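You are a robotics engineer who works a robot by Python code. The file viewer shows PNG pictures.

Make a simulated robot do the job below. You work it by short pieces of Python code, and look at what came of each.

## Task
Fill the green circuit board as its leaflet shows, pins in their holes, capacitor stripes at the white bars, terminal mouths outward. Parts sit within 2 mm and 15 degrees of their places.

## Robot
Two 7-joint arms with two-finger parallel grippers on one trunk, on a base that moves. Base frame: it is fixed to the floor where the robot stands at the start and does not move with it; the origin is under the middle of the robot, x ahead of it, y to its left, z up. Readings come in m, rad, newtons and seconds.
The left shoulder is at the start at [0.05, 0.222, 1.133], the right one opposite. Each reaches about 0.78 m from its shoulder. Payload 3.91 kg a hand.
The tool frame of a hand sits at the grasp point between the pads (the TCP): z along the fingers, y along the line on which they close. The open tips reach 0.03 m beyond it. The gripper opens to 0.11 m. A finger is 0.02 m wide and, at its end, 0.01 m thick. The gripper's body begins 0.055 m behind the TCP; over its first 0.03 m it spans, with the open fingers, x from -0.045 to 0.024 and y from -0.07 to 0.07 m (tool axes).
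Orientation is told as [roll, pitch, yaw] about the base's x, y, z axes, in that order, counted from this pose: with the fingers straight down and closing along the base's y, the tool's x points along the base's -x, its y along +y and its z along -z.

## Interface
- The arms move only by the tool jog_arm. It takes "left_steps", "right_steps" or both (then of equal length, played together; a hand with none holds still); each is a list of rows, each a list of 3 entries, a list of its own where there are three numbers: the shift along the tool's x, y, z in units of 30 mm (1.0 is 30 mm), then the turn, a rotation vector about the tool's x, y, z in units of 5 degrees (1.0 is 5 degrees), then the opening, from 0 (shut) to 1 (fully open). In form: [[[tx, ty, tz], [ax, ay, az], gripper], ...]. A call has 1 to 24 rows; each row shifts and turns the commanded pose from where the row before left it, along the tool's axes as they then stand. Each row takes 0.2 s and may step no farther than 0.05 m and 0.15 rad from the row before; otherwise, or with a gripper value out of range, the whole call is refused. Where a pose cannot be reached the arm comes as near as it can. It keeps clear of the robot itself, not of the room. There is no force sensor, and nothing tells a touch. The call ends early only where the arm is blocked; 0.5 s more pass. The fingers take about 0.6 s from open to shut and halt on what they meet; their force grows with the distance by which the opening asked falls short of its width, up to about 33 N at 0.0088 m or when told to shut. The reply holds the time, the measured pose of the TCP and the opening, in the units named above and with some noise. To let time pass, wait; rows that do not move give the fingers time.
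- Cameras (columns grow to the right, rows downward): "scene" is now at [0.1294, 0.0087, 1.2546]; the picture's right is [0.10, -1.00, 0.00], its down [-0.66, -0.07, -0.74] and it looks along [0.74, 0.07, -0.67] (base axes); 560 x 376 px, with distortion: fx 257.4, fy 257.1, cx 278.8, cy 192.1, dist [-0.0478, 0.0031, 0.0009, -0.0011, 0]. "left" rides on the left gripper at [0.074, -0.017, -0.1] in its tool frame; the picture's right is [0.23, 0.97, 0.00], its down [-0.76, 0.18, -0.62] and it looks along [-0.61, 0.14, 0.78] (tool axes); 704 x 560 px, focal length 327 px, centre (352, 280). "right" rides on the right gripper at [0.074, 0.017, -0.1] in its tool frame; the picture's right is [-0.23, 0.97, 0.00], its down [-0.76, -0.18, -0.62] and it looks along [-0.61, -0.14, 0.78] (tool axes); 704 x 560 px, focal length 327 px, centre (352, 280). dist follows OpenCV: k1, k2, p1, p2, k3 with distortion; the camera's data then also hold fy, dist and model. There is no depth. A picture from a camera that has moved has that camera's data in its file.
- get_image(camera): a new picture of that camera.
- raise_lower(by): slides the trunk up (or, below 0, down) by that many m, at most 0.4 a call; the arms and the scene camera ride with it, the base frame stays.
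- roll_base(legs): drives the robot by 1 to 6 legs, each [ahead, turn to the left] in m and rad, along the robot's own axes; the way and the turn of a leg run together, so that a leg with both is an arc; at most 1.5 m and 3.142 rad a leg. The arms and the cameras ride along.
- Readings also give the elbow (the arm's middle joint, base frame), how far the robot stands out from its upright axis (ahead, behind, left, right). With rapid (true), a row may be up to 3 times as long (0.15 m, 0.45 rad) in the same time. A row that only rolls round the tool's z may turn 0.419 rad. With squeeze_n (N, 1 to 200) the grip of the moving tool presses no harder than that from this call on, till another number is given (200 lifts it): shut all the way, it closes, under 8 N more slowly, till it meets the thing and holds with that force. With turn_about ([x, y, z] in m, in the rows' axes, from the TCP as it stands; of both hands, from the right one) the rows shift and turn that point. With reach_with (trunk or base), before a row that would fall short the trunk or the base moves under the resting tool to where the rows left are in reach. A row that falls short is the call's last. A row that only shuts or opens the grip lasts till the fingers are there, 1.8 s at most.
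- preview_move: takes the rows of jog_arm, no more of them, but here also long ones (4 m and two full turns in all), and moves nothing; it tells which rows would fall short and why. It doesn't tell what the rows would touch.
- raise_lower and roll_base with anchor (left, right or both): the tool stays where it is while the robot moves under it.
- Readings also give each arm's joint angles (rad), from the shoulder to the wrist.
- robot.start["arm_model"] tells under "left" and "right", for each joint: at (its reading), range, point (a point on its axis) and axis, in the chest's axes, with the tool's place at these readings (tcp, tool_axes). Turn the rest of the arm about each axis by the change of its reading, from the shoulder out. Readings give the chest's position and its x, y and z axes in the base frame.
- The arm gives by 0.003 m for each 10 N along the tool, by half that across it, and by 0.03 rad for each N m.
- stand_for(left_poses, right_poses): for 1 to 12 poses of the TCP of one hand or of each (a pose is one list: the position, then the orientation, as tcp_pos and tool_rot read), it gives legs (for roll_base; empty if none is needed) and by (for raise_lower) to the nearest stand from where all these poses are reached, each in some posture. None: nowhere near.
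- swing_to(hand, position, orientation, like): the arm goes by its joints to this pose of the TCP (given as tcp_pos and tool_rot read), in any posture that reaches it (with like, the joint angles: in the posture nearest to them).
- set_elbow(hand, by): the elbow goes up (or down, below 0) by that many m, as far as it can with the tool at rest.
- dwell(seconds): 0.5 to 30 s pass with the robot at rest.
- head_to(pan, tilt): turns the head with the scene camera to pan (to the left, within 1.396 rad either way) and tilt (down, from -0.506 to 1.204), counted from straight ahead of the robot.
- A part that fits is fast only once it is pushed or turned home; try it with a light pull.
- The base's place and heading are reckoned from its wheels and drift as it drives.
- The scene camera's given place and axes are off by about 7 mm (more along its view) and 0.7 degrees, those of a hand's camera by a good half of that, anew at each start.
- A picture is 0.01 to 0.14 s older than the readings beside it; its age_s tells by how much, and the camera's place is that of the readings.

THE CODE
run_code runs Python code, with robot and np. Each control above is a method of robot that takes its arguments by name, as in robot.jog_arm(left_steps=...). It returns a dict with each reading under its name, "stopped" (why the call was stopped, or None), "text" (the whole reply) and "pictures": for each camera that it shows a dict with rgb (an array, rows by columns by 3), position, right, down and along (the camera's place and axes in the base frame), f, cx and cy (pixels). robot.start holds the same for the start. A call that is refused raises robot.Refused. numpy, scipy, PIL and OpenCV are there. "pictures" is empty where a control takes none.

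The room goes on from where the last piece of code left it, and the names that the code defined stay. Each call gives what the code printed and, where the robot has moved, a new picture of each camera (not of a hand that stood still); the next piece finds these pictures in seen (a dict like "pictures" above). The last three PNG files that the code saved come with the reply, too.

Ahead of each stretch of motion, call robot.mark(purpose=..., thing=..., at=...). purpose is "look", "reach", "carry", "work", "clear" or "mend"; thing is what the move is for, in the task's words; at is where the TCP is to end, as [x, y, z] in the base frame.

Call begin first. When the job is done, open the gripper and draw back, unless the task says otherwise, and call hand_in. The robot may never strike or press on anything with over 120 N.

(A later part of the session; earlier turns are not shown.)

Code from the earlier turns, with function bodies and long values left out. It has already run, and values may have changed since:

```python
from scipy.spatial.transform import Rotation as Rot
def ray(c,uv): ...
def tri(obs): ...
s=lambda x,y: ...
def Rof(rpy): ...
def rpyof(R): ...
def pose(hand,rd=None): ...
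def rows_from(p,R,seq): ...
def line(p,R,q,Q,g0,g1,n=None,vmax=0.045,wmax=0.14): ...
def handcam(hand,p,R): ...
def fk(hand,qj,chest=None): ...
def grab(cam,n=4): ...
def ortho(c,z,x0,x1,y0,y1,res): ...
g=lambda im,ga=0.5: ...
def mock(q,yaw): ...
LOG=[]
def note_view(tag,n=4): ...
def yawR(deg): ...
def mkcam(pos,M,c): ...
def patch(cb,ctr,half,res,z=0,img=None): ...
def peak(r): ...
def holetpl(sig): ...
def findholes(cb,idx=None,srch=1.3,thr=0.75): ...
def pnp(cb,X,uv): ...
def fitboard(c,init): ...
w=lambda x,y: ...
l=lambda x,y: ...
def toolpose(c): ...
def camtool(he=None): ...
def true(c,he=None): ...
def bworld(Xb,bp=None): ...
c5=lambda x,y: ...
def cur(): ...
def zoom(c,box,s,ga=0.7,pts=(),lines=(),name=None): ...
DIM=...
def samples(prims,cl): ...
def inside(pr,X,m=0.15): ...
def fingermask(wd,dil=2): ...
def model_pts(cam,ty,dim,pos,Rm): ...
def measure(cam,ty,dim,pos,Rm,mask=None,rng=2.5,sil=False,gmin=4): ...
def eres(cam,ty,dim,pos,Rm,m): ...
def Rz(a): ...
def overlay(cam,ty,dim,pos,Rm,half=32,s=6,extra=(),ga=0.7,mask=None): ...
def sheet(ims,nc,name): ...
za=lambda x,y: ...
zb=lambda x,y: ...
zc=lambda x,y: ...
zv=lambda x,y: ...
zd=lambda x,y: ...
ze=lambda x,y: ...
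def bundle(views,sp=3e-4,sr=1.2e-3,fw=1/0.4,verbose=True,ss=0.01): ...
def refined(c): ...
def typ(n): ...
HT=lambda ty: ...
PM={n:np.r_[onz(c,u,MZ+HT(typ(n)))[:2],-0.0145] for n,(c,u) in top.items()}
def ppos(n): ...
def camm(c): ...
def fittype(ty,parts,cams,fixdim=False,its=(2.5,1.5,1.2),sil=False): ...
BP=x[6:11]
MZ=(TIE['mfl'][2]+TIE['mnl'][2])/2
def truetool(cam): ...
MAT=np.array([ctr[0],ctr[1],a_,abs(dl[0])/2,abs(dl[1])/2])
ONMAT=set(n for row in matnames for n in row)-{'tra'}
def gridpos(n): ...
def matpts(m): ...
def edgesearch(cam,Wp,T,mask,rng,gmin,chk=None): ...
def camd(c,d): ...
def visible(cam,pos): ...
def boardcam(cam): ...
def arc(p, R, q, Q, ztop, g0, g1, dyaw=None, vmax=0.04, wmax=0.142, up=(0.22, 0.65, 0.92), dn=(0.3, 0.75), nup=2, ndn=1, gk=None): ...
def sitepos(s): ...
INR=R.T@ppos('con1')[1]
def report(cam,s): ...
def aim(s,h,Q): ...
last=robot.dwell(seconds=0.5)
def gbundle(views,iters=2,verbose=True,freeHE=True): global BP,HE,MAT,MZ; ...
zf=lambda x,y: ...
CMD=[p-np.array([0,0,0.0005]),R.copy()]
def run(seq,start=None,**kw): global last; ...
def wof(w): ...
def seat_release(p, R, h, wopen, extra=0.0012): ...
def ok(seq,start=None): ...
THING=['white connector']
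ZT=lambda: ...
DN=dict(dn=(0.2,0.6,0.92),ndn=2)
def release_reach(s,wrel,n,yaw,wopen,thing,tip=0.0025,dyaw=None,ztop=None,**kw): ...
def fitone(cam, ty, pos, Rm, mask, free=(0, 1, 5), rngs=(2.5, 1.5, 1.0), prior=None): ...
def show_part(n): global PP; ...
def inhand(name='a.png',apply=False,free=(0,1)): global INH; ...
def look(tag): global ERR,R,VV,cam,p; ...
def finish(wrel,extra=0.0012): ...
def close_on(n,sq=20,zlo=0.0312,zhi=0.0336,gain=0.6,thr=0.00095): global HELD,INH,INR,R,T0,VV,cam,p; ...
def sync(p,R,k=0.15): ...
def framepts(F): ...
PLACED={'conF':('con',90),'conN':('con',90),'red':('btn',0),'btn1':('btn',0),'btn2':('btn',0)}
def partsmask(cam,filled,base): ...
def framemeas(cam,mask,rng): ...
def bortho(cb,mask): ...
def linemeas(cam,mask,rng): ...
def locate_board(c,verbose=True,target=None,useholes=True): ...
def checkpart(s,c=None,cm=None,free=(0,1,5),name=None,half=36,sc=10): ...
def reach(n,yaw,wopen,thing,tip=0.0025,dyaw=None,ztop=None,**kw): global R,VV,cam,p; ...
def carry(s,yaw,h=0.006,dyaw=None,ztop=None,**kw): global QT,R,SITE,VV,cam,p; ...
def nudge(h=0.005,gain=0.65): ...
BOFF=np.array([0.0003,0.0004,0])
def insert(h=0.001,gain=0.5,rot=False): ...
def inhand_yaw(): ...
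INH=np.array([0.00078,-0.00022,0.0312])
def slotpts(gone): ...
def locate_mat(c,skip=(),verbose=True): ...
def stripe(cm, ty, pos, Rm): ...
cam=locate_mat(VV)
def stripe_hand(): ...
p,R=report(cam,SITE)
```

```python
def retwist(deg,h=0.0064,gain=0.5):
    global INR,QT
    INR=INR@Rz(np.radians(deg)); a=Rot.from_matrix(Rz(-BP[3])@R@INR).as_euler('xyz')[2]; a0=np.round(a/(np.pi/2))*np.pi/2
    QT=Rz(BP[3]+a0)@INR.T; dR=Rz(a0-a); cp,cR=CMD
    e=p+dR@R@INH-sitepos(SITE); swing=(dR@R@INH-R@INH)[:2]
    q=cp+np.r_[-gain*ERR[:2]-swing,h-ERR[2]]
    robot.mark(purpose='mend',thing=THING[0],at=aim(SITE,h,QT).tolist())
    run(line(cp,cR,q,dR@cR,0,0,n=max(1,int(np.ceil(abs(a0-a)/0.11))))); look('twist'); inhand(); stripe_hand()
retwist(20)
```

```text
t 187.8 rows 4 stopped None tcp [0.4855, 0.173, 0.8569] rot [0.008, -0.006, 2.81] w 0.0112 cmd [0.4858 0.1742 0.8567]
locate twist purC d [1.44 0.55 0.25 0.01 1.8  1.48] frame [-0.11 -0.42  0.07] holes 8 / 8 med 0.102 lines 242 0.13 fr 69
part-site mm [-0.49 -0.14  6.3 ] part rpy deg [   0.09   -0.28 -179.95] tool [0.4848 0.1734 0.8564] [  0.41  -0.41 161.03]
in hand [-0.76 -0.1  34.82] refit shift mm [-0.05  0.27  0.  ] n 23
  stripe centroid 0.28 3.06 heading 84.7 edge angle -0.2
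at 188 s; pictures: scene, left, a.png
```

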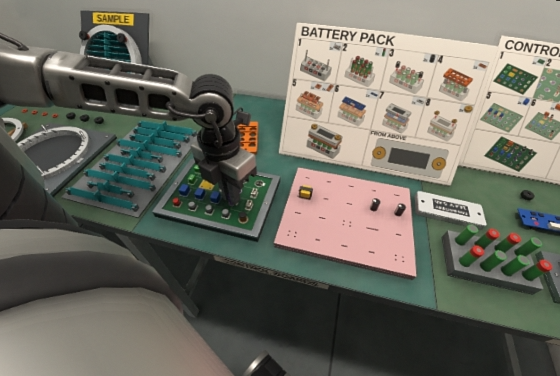

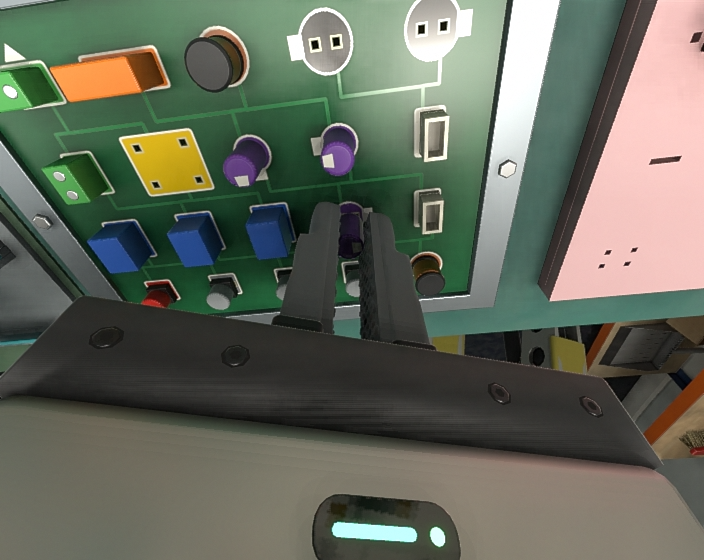

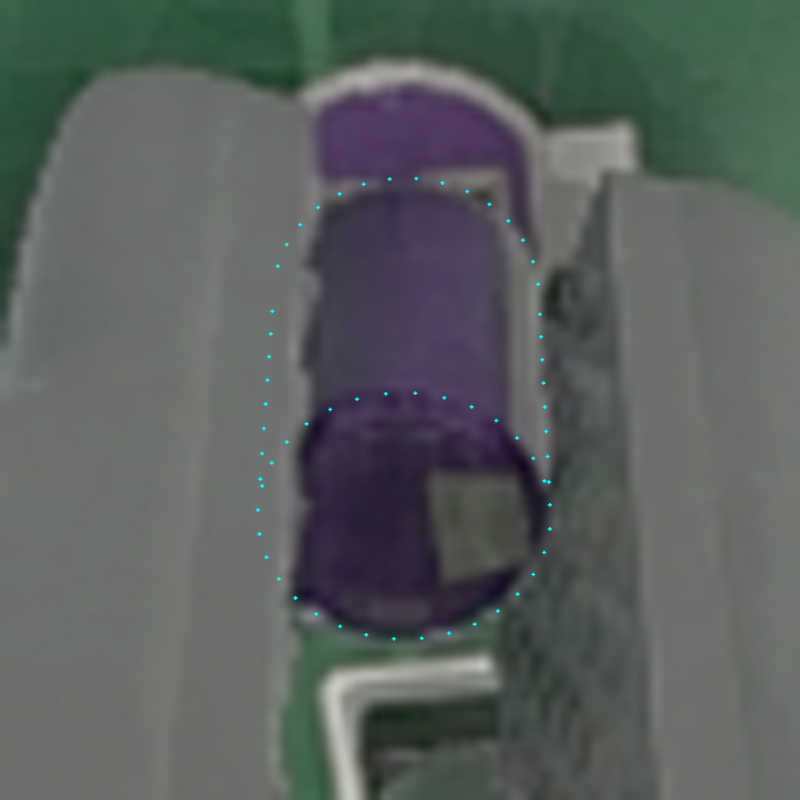

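```python
insert(gain=0.5,h=0.001); stripe_hand()
finish(0.020); PLACED['purC']=('pur',180)
reach('blk2',180,0.025,'black capacitor',tip=0.007,ztop=MZ+0.03+0.038); stripe(cam,'blk',*PP)
```

```text
t 188.7 rows 3 stopped None tcp [0.4875, 0.1745, 0.8499] rot [0.008, -0.004, 2.812] w 0.0112 cmd [0.4861 0.1743 0.8514]
locate in purC d [ 0.49 -0.73  0.23  1.12  1.87  1.44] frame [-0.1  -0.41  0.09] holes 8 / 8 med 0.112 lines 237 0.11 fr 63
part-site mm [ 0.47 -0.05  0.19] part rpy deg [   0.11   -0.23 -179.9 ] tool [0.4857 0.1735 0.8502] [  0.41  -0.36 161.08]
in hand [-0.76 -0.1  34.82] refit shift mm [ 0.14 -0.14  0.  ] n 20
  stripe centroid 0.29 3.03 heading 84.5 edge angle -1.0
t 189.2 rows 1 stopped None tcp [0.4856, 0.1743, 0.8512] rot [0.007, -0.002, 2.812] w 0.0112 cmd [0.4859 0.1743 0.85  ]
locate seat purC d [1.27 0.31 1.36 2.01 1.04 0.03] frame [-0.28 -0.45  0.81] holes 8 / 8 med 0.085 lines 236 0.11 fr 58
part-site mm [-0.55  0.2  -0.14] part rpy deg [   0.2    -0.15 -179.91] tool [0.4847 0.1738 0.8499] [  0.47  -0.25 161.07]
t 189.8 rows 1 stopped None tcp [0.4849, 0.1748, 0.849] rot [0.007, -0.004, 2.812] w 0.0202 cmd [0.4859 0.1743 0.85  ]
t 193.0 rows 14 stopped None tcp [0.5531, -0.162, 0.8528] rot [0.005, -0.002, -3.123] w 0.0253 cmd [ 0.5528 -0.1632  0.8523]
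locate pre blk2 d [ 0.46  0.46 -0.05  0.51 -2.01  1.  ] prior [ 0.9  1.   0.3  0.  -1.6  1. ] n 214 slots 69 slot res 0.2
  true-cmd mm [-0.98 -0.29 -0.24] mrad [-4.6  3.2  1.2]
part refit mm [-0.02 -0.01] deg 0.0 63 | in tool [ 1.09 -0.43 36.76] tool rpy [   0.26   -0.19 -178.99]
  stripe centroid -0.46 3.89 heading 96.8 edge angle 0.5
at 193 s; pictures: scene, left, c.png, a.png
```

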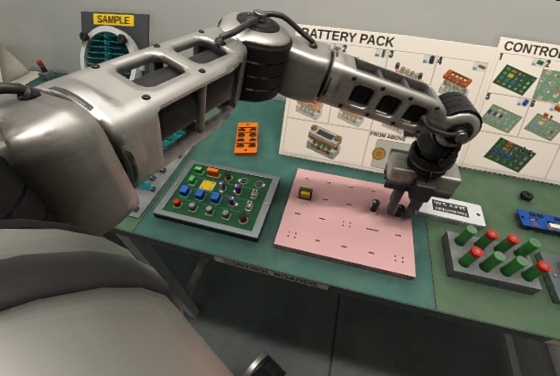

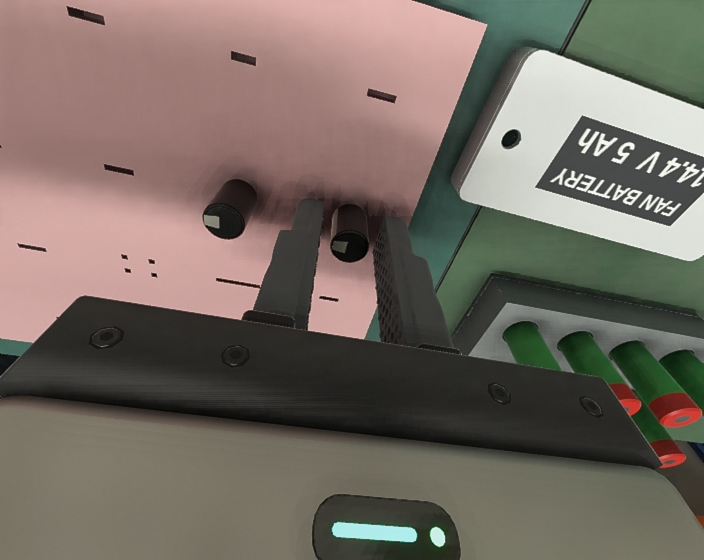

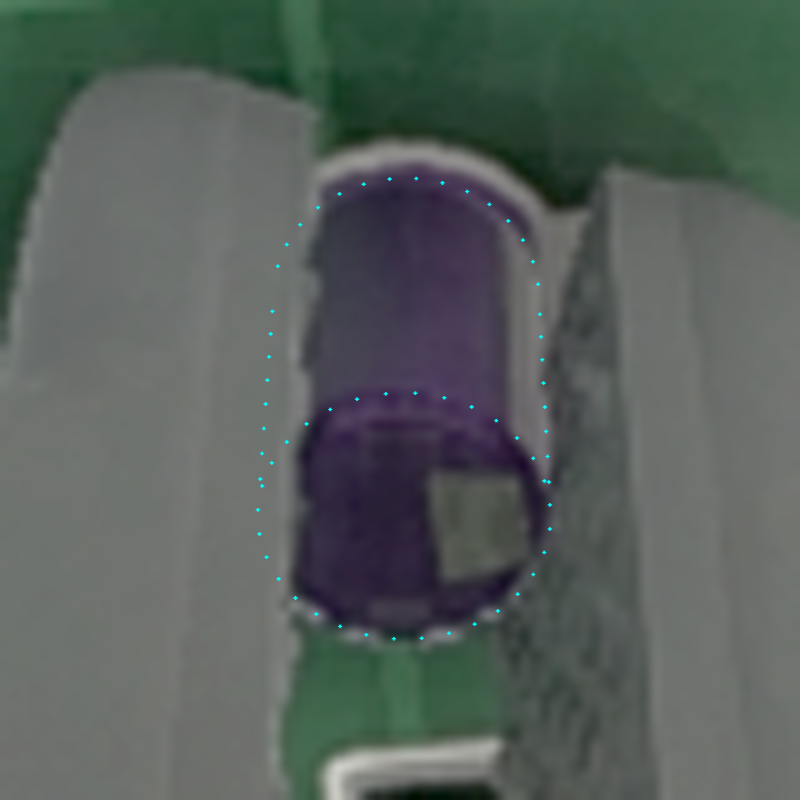

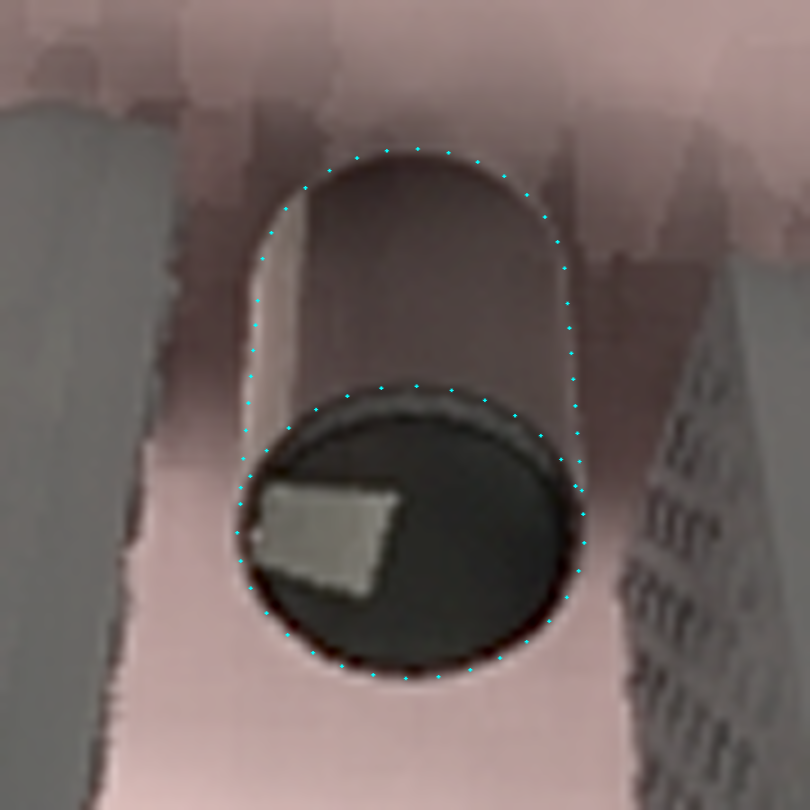

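```python
close_on('blk2',zlo=0.035,zhi=0.039,gain=0.55)
assert 0.013<last['left_width']<0.018
stripe_hand()
SITE='blkR'; cp,cR=CMD
a0=np.pi; QT=Rz(BP[3]+a0)@INR.T; q=aim(SITE,0.0068,QT)+BOFF; ztop=MZ+INH[2]+0.038
base=arc(cp,cR,q,QT,ztop,0,0,dyaw=-np.pi,wmax=np.pi/18.7,**DN); print(len(base))
dy=(rpyof(QT)[2]-rpyof(cR)[2]); dy=dy-2*np.pi*np.round((dy+np.pi)/(2*np.pi))
wv=np.r_[0,0.5,np.ones(20),0.7,0]; u=np.cumsum(wv)/wv.sum(); print(dy,abs(dy)/wv.sum())
e0,e1=rpyof(cR),rpyof(QT); T0_=Rz(-e0[2])@cR; T1_=Rz(-e1[2])@QT; rv=Rot.from_matrix(T1_@T0_.T).as_rotvec()
assert len(base)==24
seq=[(b[0],Rz(e0[2]+dy*k)@Rot.from_rotvec(rv*k).as_matrix()@T0_,0) for b,k in zip(base,u)]
ok(seq); robot.mark(purpose='carry',thing=THING[0],at=aim(SITE,0,QT).tolist())
run(seq); look('hover'); sync(p+BOFF,R); inhand(); stripe_hand()
```

```text
t 194.0 rows 1 stopped None tcp [0.5518, -0.163, 0.8527] rot [0.003, 0.003, -3.124] w 0.0147 cmd [ 0.5527 -0.1633  0.8523]
locate grasp blk2 d [ 1.37  0.9  -0.78  0.3  -2.26  0.35] prior [ 0.9  0.3 -0.   0.2 -1.3  0.1] n 149 slots 67 slot res 0.19
  true-cmd mm [-1.24  0.52 -0.38] mrad [-2.3 -3.1  1.1]
before [ 1.09 -0.43 36.76] as it stood, in tool [ 1.27  0.4  36.59]
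in hand [ 1.27  0.03 36.59] refit shift mm [-0.15  0.    0.  ] n 29
  stripe centroid -0.46 4.17 heading 96.2 edge angle 1.2
24
-3.140158253905904 0.14812067235405207
t 199.3 rows 24 stopped None tcp [0.5542, 0.1398, 0.8582] rot [0.005, 0.003, 0.021] w 0.0147 cmd [0.5544 0.1381 0.8586]
locate hover blkR d [-0.7   0.66  0.68  1.57 -0.65  0.58] frame [-0.27 -0.49 -0.4 ] holes 6 / 6 med 0.075 lines 233 0.12 fr 78
part-site mm [1.01 0.34 6.76] part rpy deg [  -0.21    0.07 -179.79] tool [0.5551 0.138  0.8586] [0.38 0.08 1.26]
  true-cmd mm [ 0.96  0.23 -0.03] mrad [ 3.7 -1.2  3.6]
in hand [ 1.12  0.03 36.59] refit shift mm [ 0.09 -0.19  0.  ] n 31
  stripe centroid -0.54 4.09 heading 97.5 edge angle -0.6
at 199 s; pictures: scene, left, b.png, a.png
```

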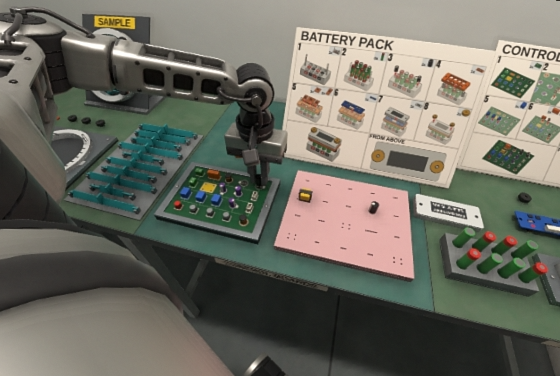

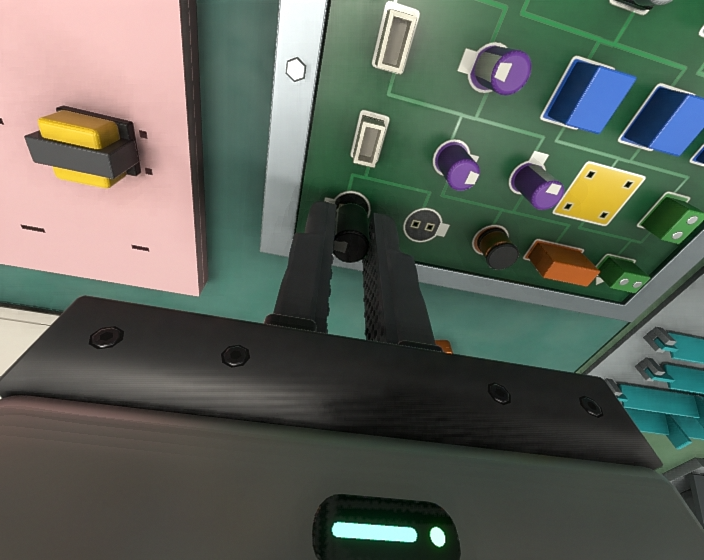

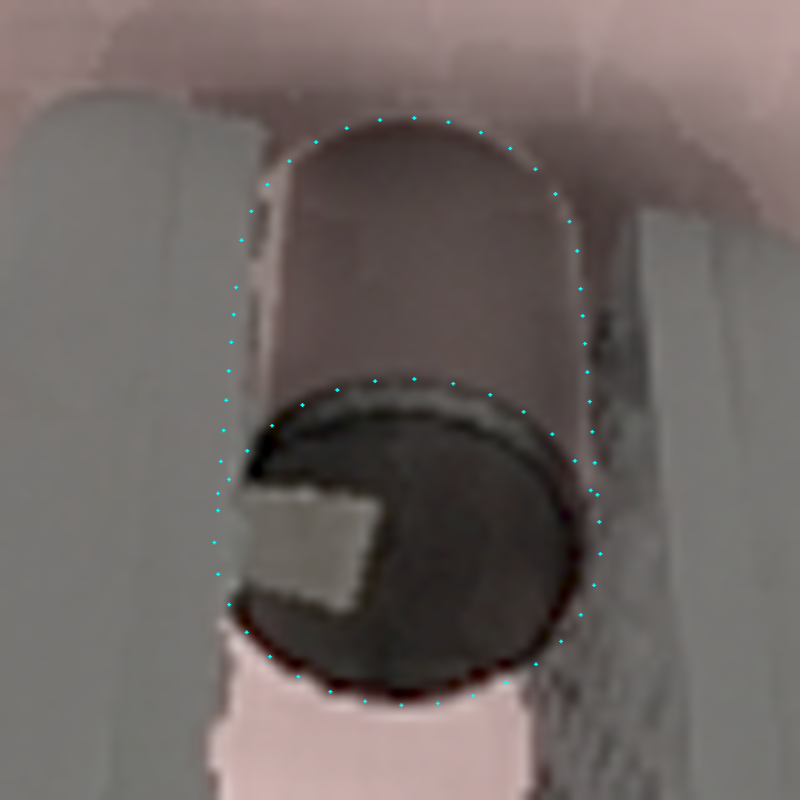

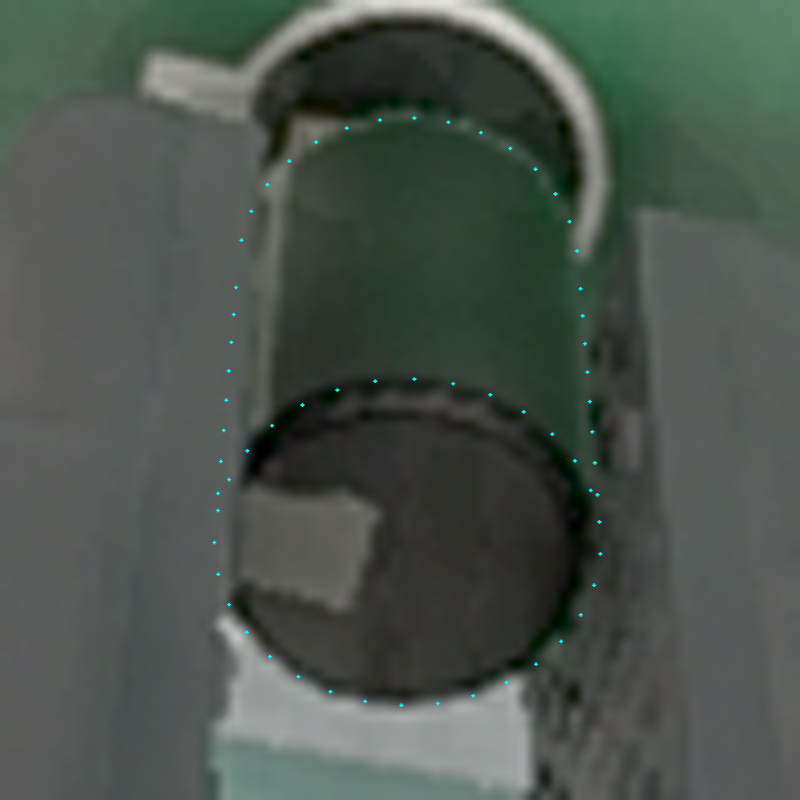

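```python
INH[1]=-0.0001; p,R=report(cam,SITE)
insert(gain=0.5,h=0.001); stripe_hand()
finish(0.024); PLACED['blkR']=('blk',180)
reach('blk1',0,0.024,'black capacitor',tip=0.007,ztop=MZ+0.03+0.04); stripe(cam,'blk',*PP)
```

```text
part-site mm [1.01 0.21 6.76] part rpy deg [  -0.21    0.07 -179.79] tool [0.5551 0.138  0.8586] [0.38 0.08 1.26]
t 200.2 rows 3 stopped None tcp [0.5549, 0.1382, 0.8535] rot [0.005, 0.005, 0.021] w 0.0147 cmd [0.5541 0.1381 0.8529]
locate in blkR d [ 0.25 -0.22  1.15 -0.38  0.1  -0.22] frame [-0.28 -0.44 -0.82] holes 6 / 6 med 0.1 lines 233 0.14 fr 69
part-site mm [ 0.39 -0.01  0.66] part rpy deg [  -0.24    0.01 -179.85] tool [0.5545 0.1377 0.8525] [0.41 0.14 1.19]
in hand [ 1.12 -0.1  36.59] refit shift mm [0.1  0.02 0.  ] n 29
  stripe centroid -0.56 4.06 heading 97.8 edge angle -1.8
t 200.6 rows 1 stopped None tcp [0.5541, 0.1385, 0.8525] rot [0.005, 0.005, 0.021] w 0.0147 cmd [0.5539 0.1381 0.851 ]
locate seat blkR d [-1.14 -1.54  0.33  1.45 -0.28  1.48] frame [-0.25 -0.42 -0.52] holes 6 / 6 med 0.085 lines 235 0.13 fr 68
part-site mm [ 0.13 -0.15 -0.52] part rpy deg [  -0.2     0.03 -179.87] tool [0.5542 0.1376 0.8513] [0.37 0.12 1.18]
t 201.2 rows 1 stopped None tcp [0.5552, 0.139, 0.8506] rot [0.005, 0.005, 0.021] w 0.0236 cmd [0.5539 0.1381 0.851 ]
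t 204.1 rows 12 stopped None tcp [0.5533, -0.1117, 0.8522] rot [0.0, 0.001, 0.012] w 0.0236 cmd [ 0.552  -0.1133  0.8523]
locate pre blk1 d [-0.68  0.68  0.41  0.04  1.2  -1.31] prior [ 0.   0.9  0.5 -0.4 -0.1 -0.9] n 197 slots 96 slot res 0.22
  true-cmd mm [ 0.52  0.54 -0.74] mrad [ 0.7  2.4 -4.1]
part refit mm [-0.08  0.07] deg 0.0 63 | in tool [ 0.52 -0.49 36.26] tool rpy [0.04 0.14 0.71]
  stripe centroid 0.5 4.06 heading 83.0 edge angle 0.3
at 204 s; pictures: scene, left, c.png, a.png
```

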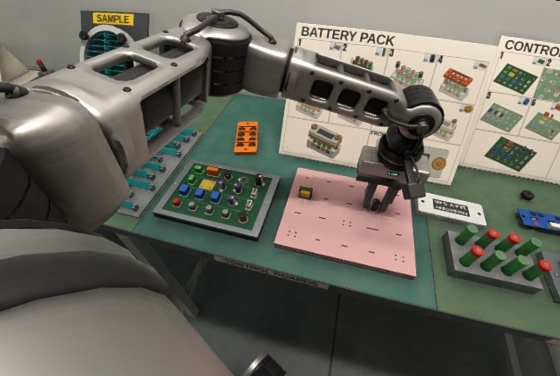

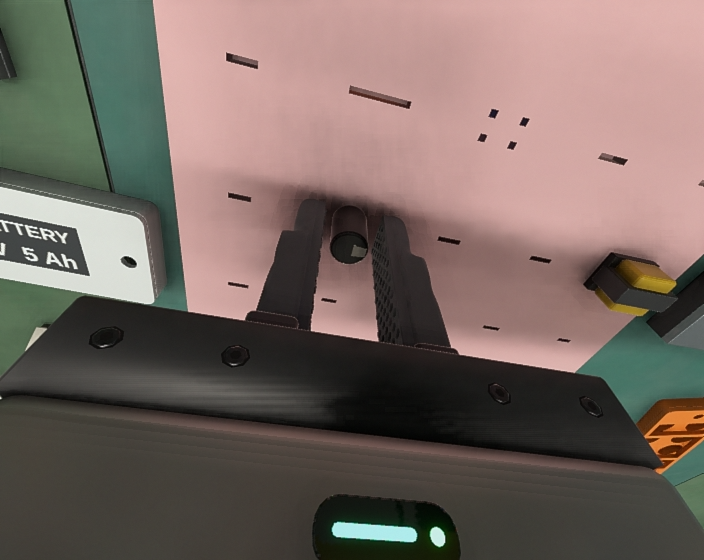

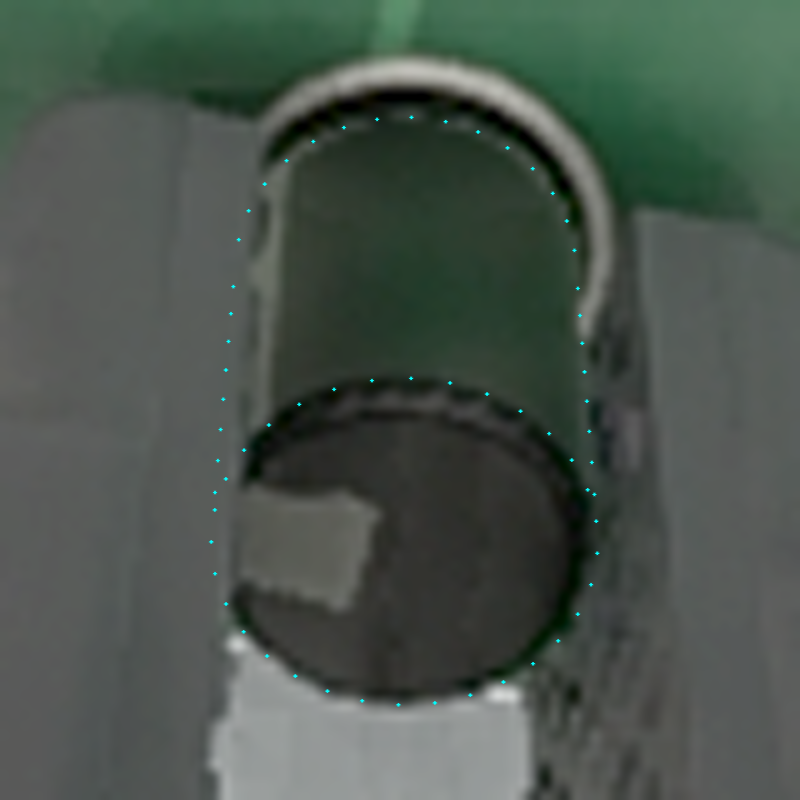

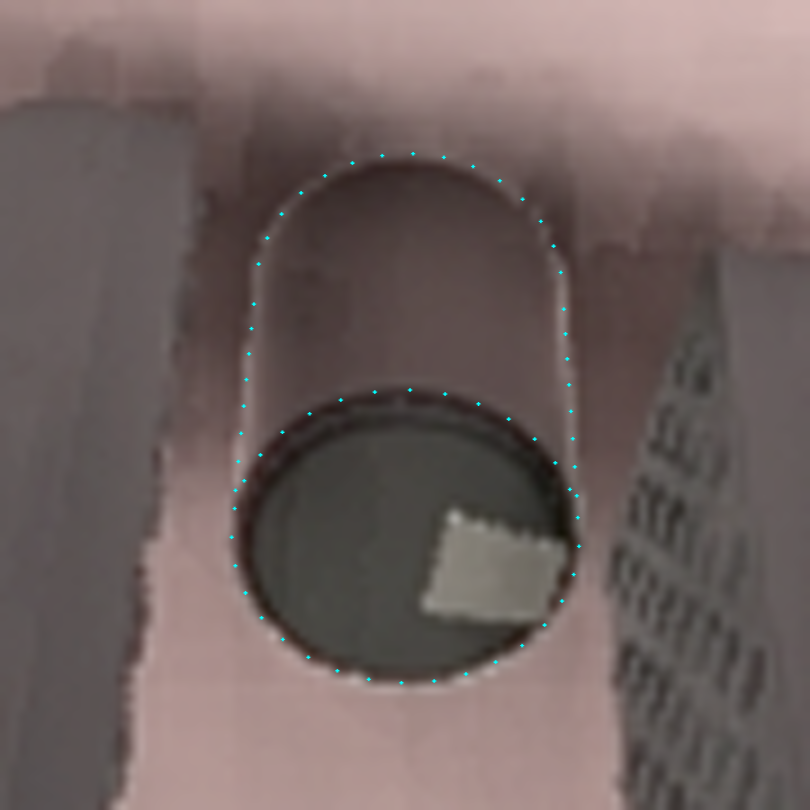

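```python
close_on('blk1',zlo=0.035,zhi=0.039,gain=0.55)
assert 0.013<last['left_width']<0.018
INH[1]=-0.0001
carry('blkL',0,h=0.0068,ztop=MZ+INH[2]+0.042); stripe_hand()
```

```text
t 205.1 rows 1 stopped None tcp [0.5531, -0.1117, 0.852] rot [0.0, 0.001, 0.012] w 0.0149 cmd [ 0.5521 -0.1132  0.8522]
locate grasp blk1 d [-0.63  0.7   0.38 -0.1   1.08 -1.34] prior [ 0.   0.9  0.5 -0.3 -0.2 -0.9] n 129 slots 90 slot res 0.22
  true-cmd mm [ 0.28  0.47 -0.77] mrad [ 0.4  2.  -3.4]
before [ 0.52 -0.49 36.26] as it stood, in tool [ 0.36 -0.49 36.12]
in hand [ 0.36  0.03 36.12] refit shift mm [-0.06  0.    0.  ] n 31
t 208.0 rows 13 stopped None tcp [0.5534, 0.1761, 0.8586] rot [0.002, 0.003, 0.012] w 0.015 cmd [0.553  0.1753 0.8582]
locate hover blkL d [ 0.47 -0.58 -0.46  1.1  -0.13  2.17] frame [-0.24 -0.53 -0.8 ] holes 4 / 4 med 0.084 lines 233 0.15 fr 86
part-site mm [0.6  0.47 6.89] part rpy deg [ 0.18 -0.07  0.01] tool [0.5532 0.1753 0.8583] [0.21 0.07 0.75]
  true-cmd mm [0.55 0.36 0.09] mrad [ 3.2 -1.1  0.1]
in hand [ 0.3  -0.1  36.12] refit shift mm [ 0.02 -0.14  0.  ] n 28
  stripe centroid 0.53 4.01 heading 82.4 edge angle 7.2
at 208 s; pictures: scene, left, b.png, a.png
```

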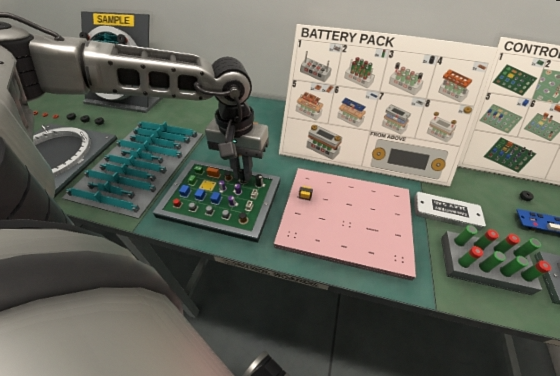

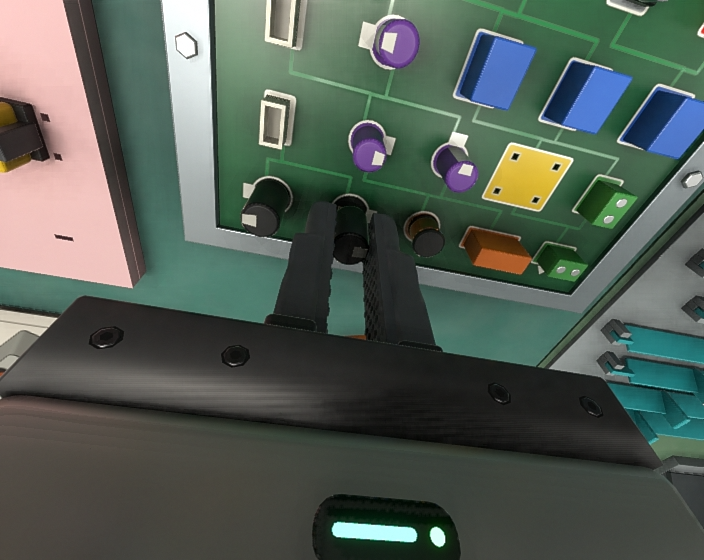

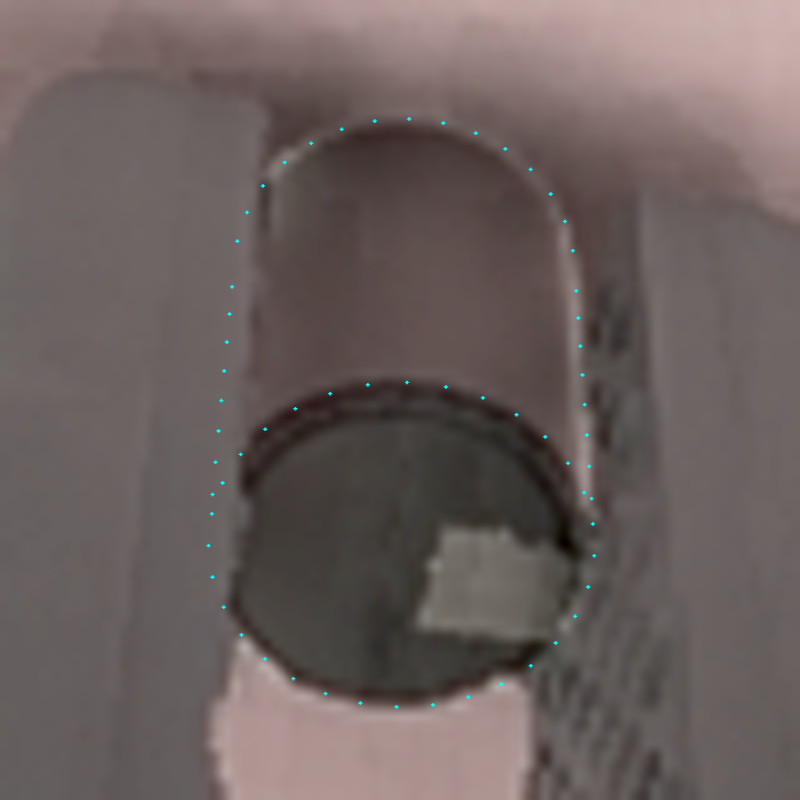

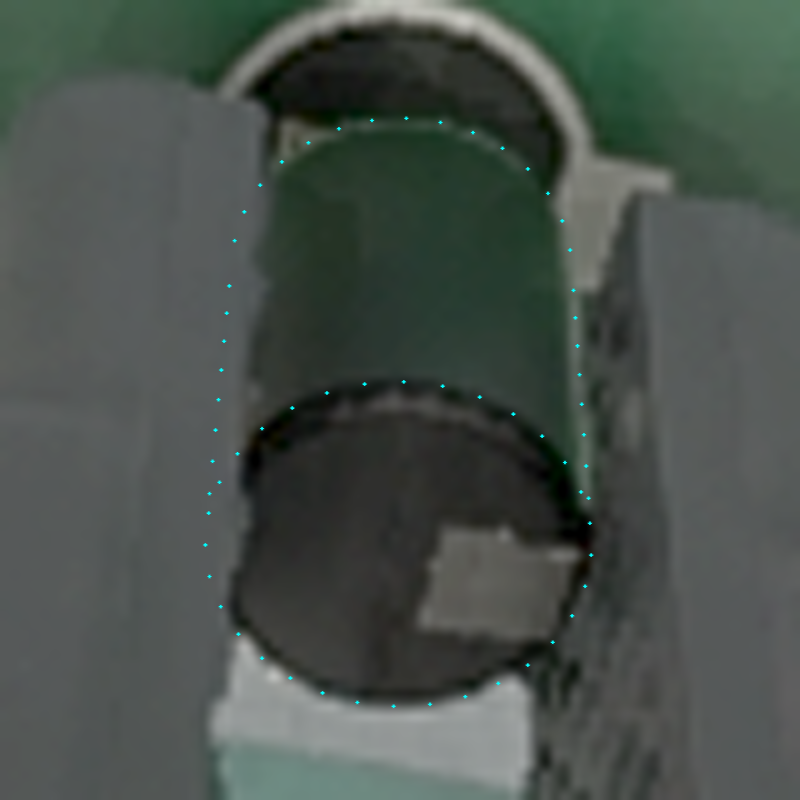

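```python
insert(gain=0.5,h=0.001)
finish(0.024); PLACED['blkL']=('blk',0)
ct=camtool()
for u in((450,82),(380,135),(315,218),(210,222),(100,330),(0,412)):
    o,d=ray(ct,(110+u[0]/5-.4,160+u[1]/5-.4)); X=o+d*(0.0095-o[0])/d[0]; print('finger outline: thickness',round((-X[1]-0.0561)*1000,1),'above tip',round((0.03-X[2])*1000,1))
DIM['tra']=np.array([4.6,13.7,21.5,10.8,12.5,3.2,3.2,10.8,9.3,18.5]); PM['tra']=np.r_[gridpos('tra')+Rz(MAT[2])[:2,:2]@[-0.0014,-0.006],MAT[2]]
tv=[c for c in LOG if c['tag'] in('W1','W2','pre con1','pre btnA','pre relB','pre ind1','pre pur1','pre blk1')]
cams=[]
for c in tv:
    cm=camd(c,c['d']); cm['mask']=fingermask(c['rd']['left_width']); cams.append(cm)
fittype('tra',['tra'],cams,its=(2.5,1.8,1.2)); print((PM['tra'][:2]-gridpos('tra'))*1000,np.degrees(PM['tra'][2]-MAT[2]))
sheet([overlay(cm,'tra',DIM['tra'],*ppos('tra'),half=60,s=4) for cm in cams[1:7]],3,'a.png')
```

```text
t 208.9 rows 3 stopped None tcp [0.5533, 0.1765, 0.8525] rot [0.0, 0.001, 0.012] w 0.015 cmd [0.5528 0.1752 0.8523]
locate in blkL d [-1.58  0.33 -0.32  1.04 -0.21  1.59] frame [-0.38 -0.1  -0.58] holes 4 / 4 med 0.099 lines 237 0.13 fr 101
part-site mm [0.83 0.37 1.15] part rpy deg [ 0.08 -0.11  0.  ] tool [0.5534 0.1753 0.8525] [0.11 0.03 0.74]
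in hand [ 0.3  -0.1  36.12] refit shift mm [ 0.07 -0.1   0.  ] n 29
t 209.4 rows 1 stopped None tcp [0.5526, 0.1754, 0.8515] rot [0.0, 0.003, 0.013] w 0.015 cmd [0.5524 0.175  0.8499]
locate seat blkL d [-0.59  1.44  0.89  1.1   0.33  0.22] frame [-0.39 -0.12  0.23] holes 4 / 4 med 0.12 lines 242 0.12 fr 105
part-site mm [-0.03  0.15 -0.36] part rpy deg [ 0.02 -0.07  0.01] tool [0.5526 0.1751 0.851 ] [0.05 0.06 0.75]
t 210.1 rows 1 stopped None tcp [0.553, 0.1745, 0.8515] rot [0.0, 0.003, 0.013] w 0.0235 cmd [0.5524 0.175  0.8499]
finger outline: thickness 8.6 above tip 0.6
finger outline: thickness 9.7 above tip 11.9
finger outline: thickness 8.9 above tip 25.6
finger outline: thickness 14.3 above tip 28.8
finger outline: thickness 14.0 above tip 43.3
finger outline: thickness 14.6 above tip 52.7
tra [ 4.93 13.79 21.75 10.85 12.52  4.86  2.87 10.93  9.45 19.37] med res px 0.2606596833395041 {'tra': [0.548, 0.0309, 0.0173]}
[-1.4715 -5.8861] 0.04959741570201562
at 210 s; pictures: scene, left, c.png, a.png
```

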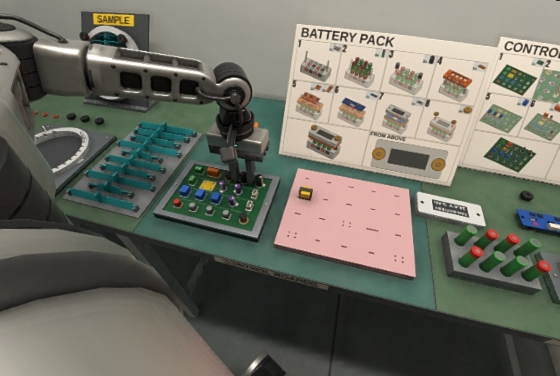

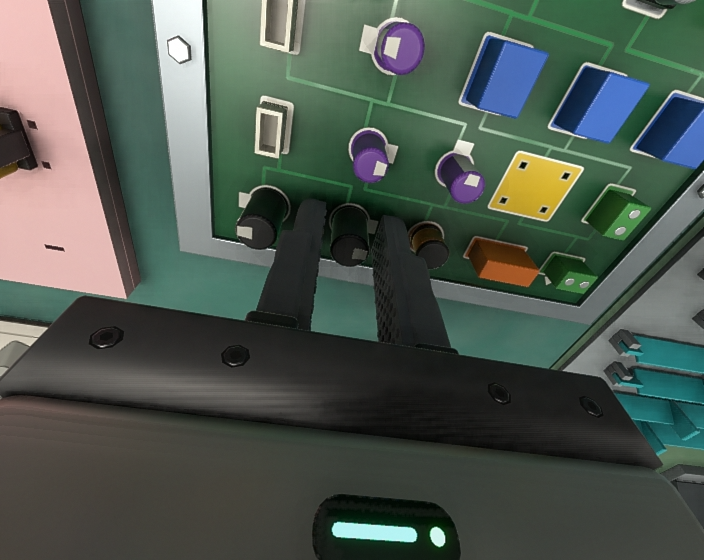

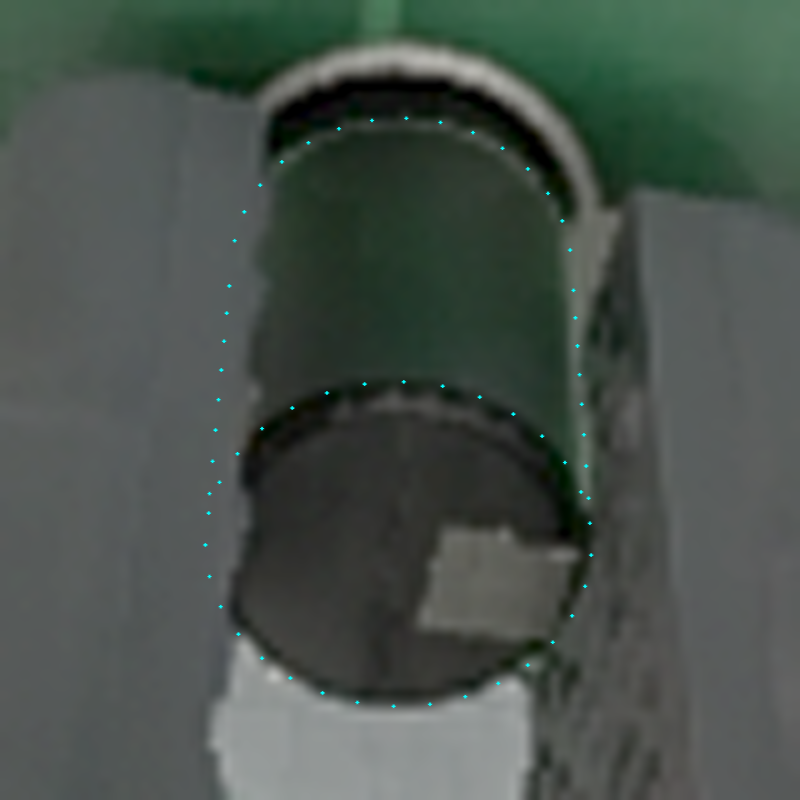

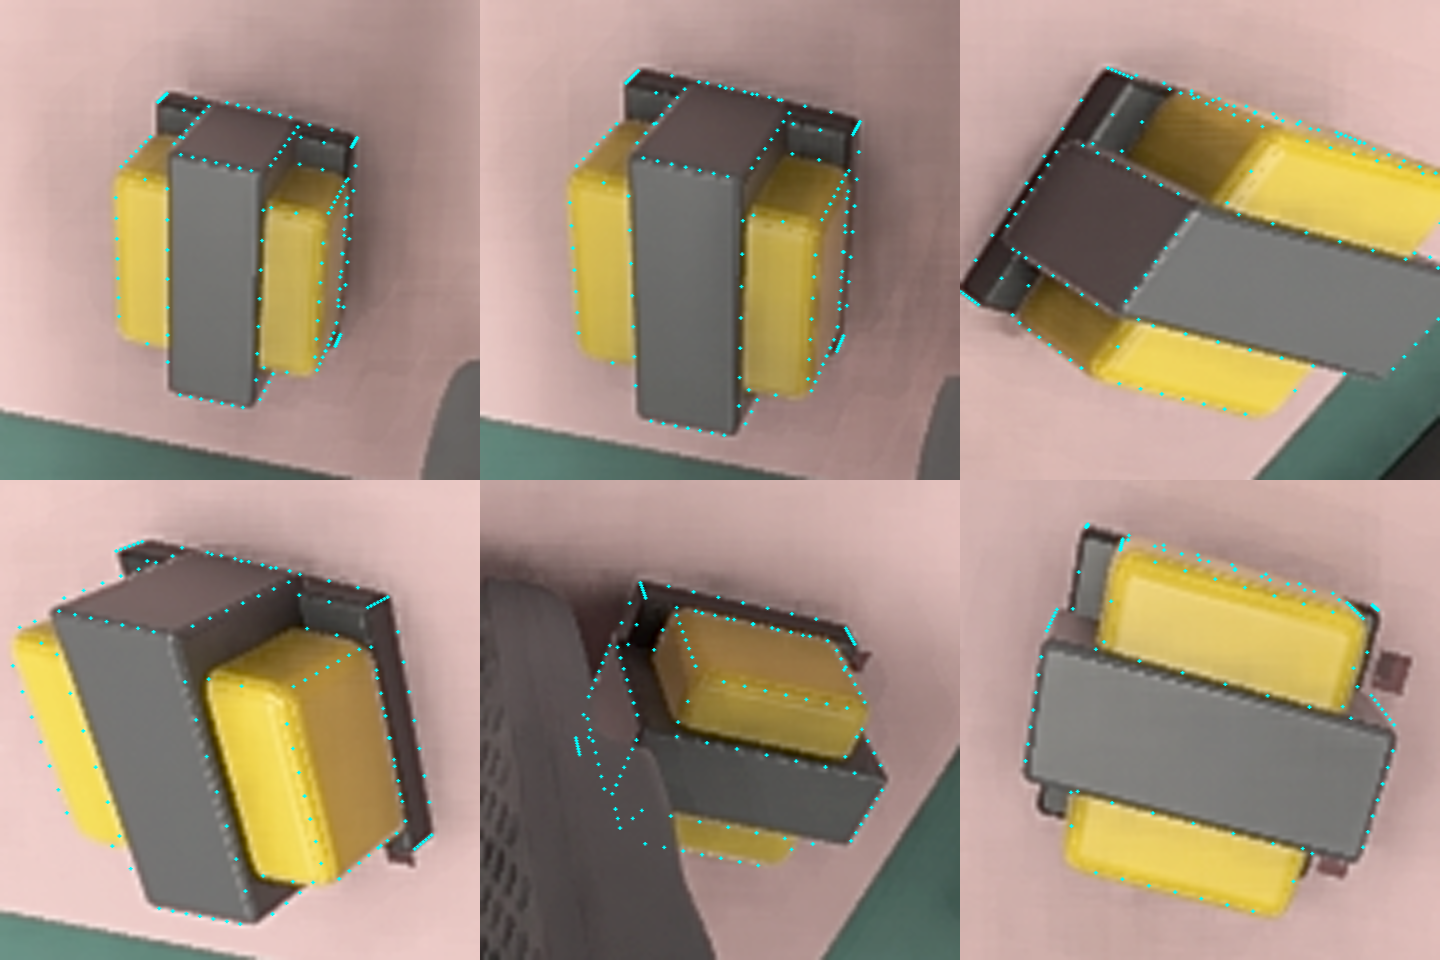

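```python
ONMAT.add('tra')
reach('tra',0,0.037,'transformer',tip=0.006,ztop=MZ+0.03+0.04)
```

```text
t 212.3 rows 9 stopped None tcp [0.5496, 0.0308, 0.8518] rot [0.001, 0.001, 0.012] w 0.0366 cmd [0.548  0.0309 0.8513]
locate pre tra d [-0.26  1.34 -0.17 -0.03  1.09 -0.08] prior [ 0.5  0.9 -0.2 -0.1  0.4 -0.3] n 228 slots 76 slot res 0.22
  true-cmd mm [ 0.27 -0.49  0.77] mrad [ 1.2  1.3 -3.9]
part refit mm [ 0.06 -0.01] deg 0.5 124 | in tool [ 0.16  0.44 36.77] tool rpy [0.07 0.07 0.72]
at 212 s; pictures: scene, left, a.png
```

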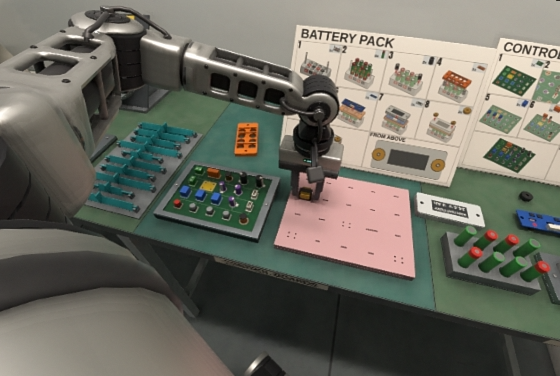

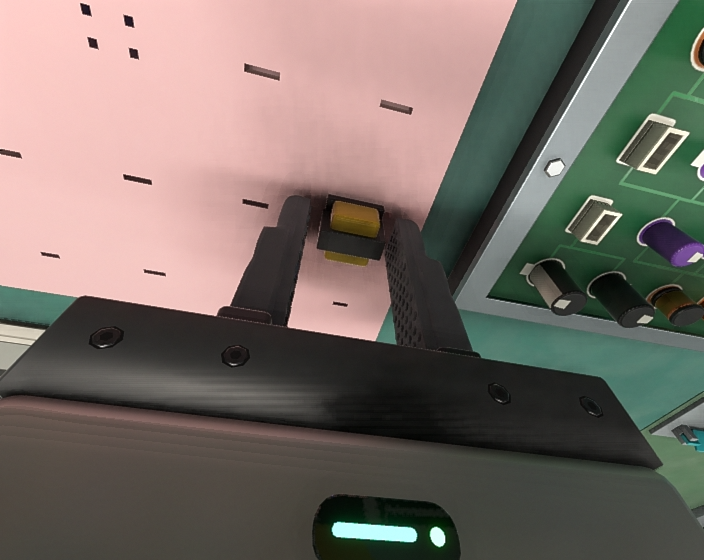

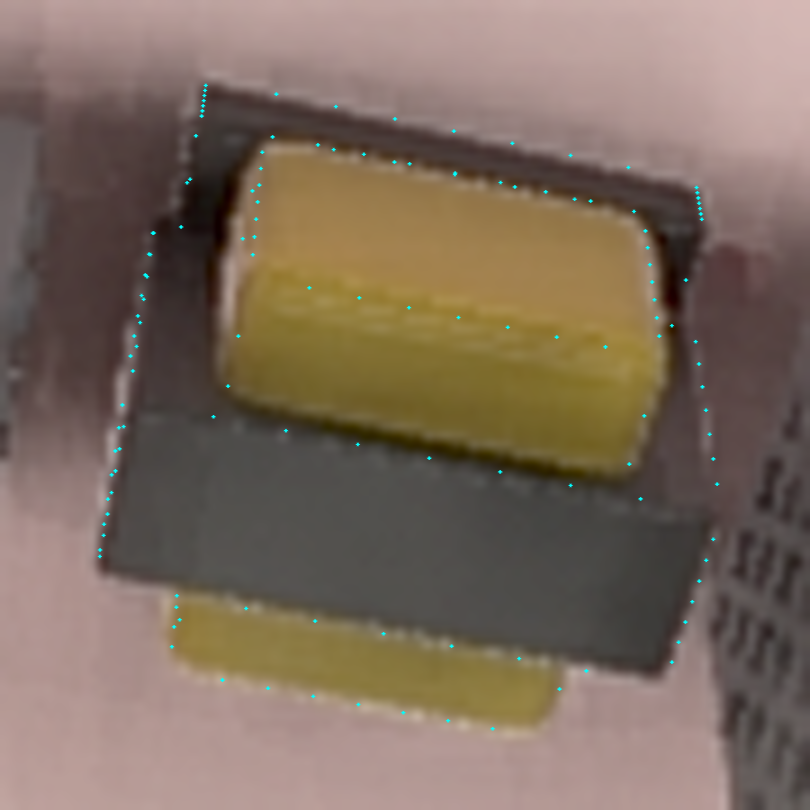

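```python
close_on('tra',zlo=0.034,zhi=0.039,gain=0.55)
assert 0.025<last['left_width']<0.030
cp,cR=CMD
robot.mark(purpose='carry',thing='transformer',at=(sitepos('trafo')+[0,0,INH[2]]).tolist())
run([(cp+[0,0,dz],cR,0) for dz in(0.003,0.007,0.014)])
VV=note_view('lift tra'); cam=locate_mat(VV); p,R=truetool(cam); print('height of base over mat mm',((p+R@INH)[2]-MZ)*1000); inhand(); inhand_yaw()
sc=grab('scene',8); zoom(sc,(280,165,340,225),14,0.8,name='c.png');
```

```text
t 213.1 rows 1 stopped None tcp [0.5495, 0.0313, 0.8517] rot [0.001, 0.001, 0.012] w 0.0271 cmd [0.5481 0.0308 0.8515]
locate grasp tra d [-0.25  1.32 -0.15 -0.25  1.16 -0.39] prior [ 0.6  0.8 -0.3 -0.5  0.5 -0.4] n 99 slots 77 slot res 0.22
  true-cmd mm [0.05 0.16 0.6 ] mrad [ 1.5  1.  -3.4]
before [ 0.16  0.44 36.77] as it stood, in tool [-0.01 -0.16 36.72]
in hand [-0.01  0.03 36.72] refit shift mm [-0.13  0.    0.  ] n 76
t 214.1 rows 3 stopped None tcp [0.5486, 0.0319, 0.8566] rot [-0.001, 0.006, 0.013] w 0.0273 cmd [0.5481 0.0308 0.8656]
locate lift tra d [ 0.33 -1.16  0.78  0.04 -0.01  0.12] prior [ 0.4 -0.2  0.4 -0.7 -1.1 -0.4] n 103 slots 79 slot res 0.22
height of base over mat mm 4.497337683416647
in hand [-0.14  0.03 36.72] refit shift mm [-0.36  0.04  0.  ] n 41
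in-hand shift [-0.31  0.07] yaw about tool z deg -1.27 46
at 214 s; pictures: scene, left, b.png, a.png, c.png
```

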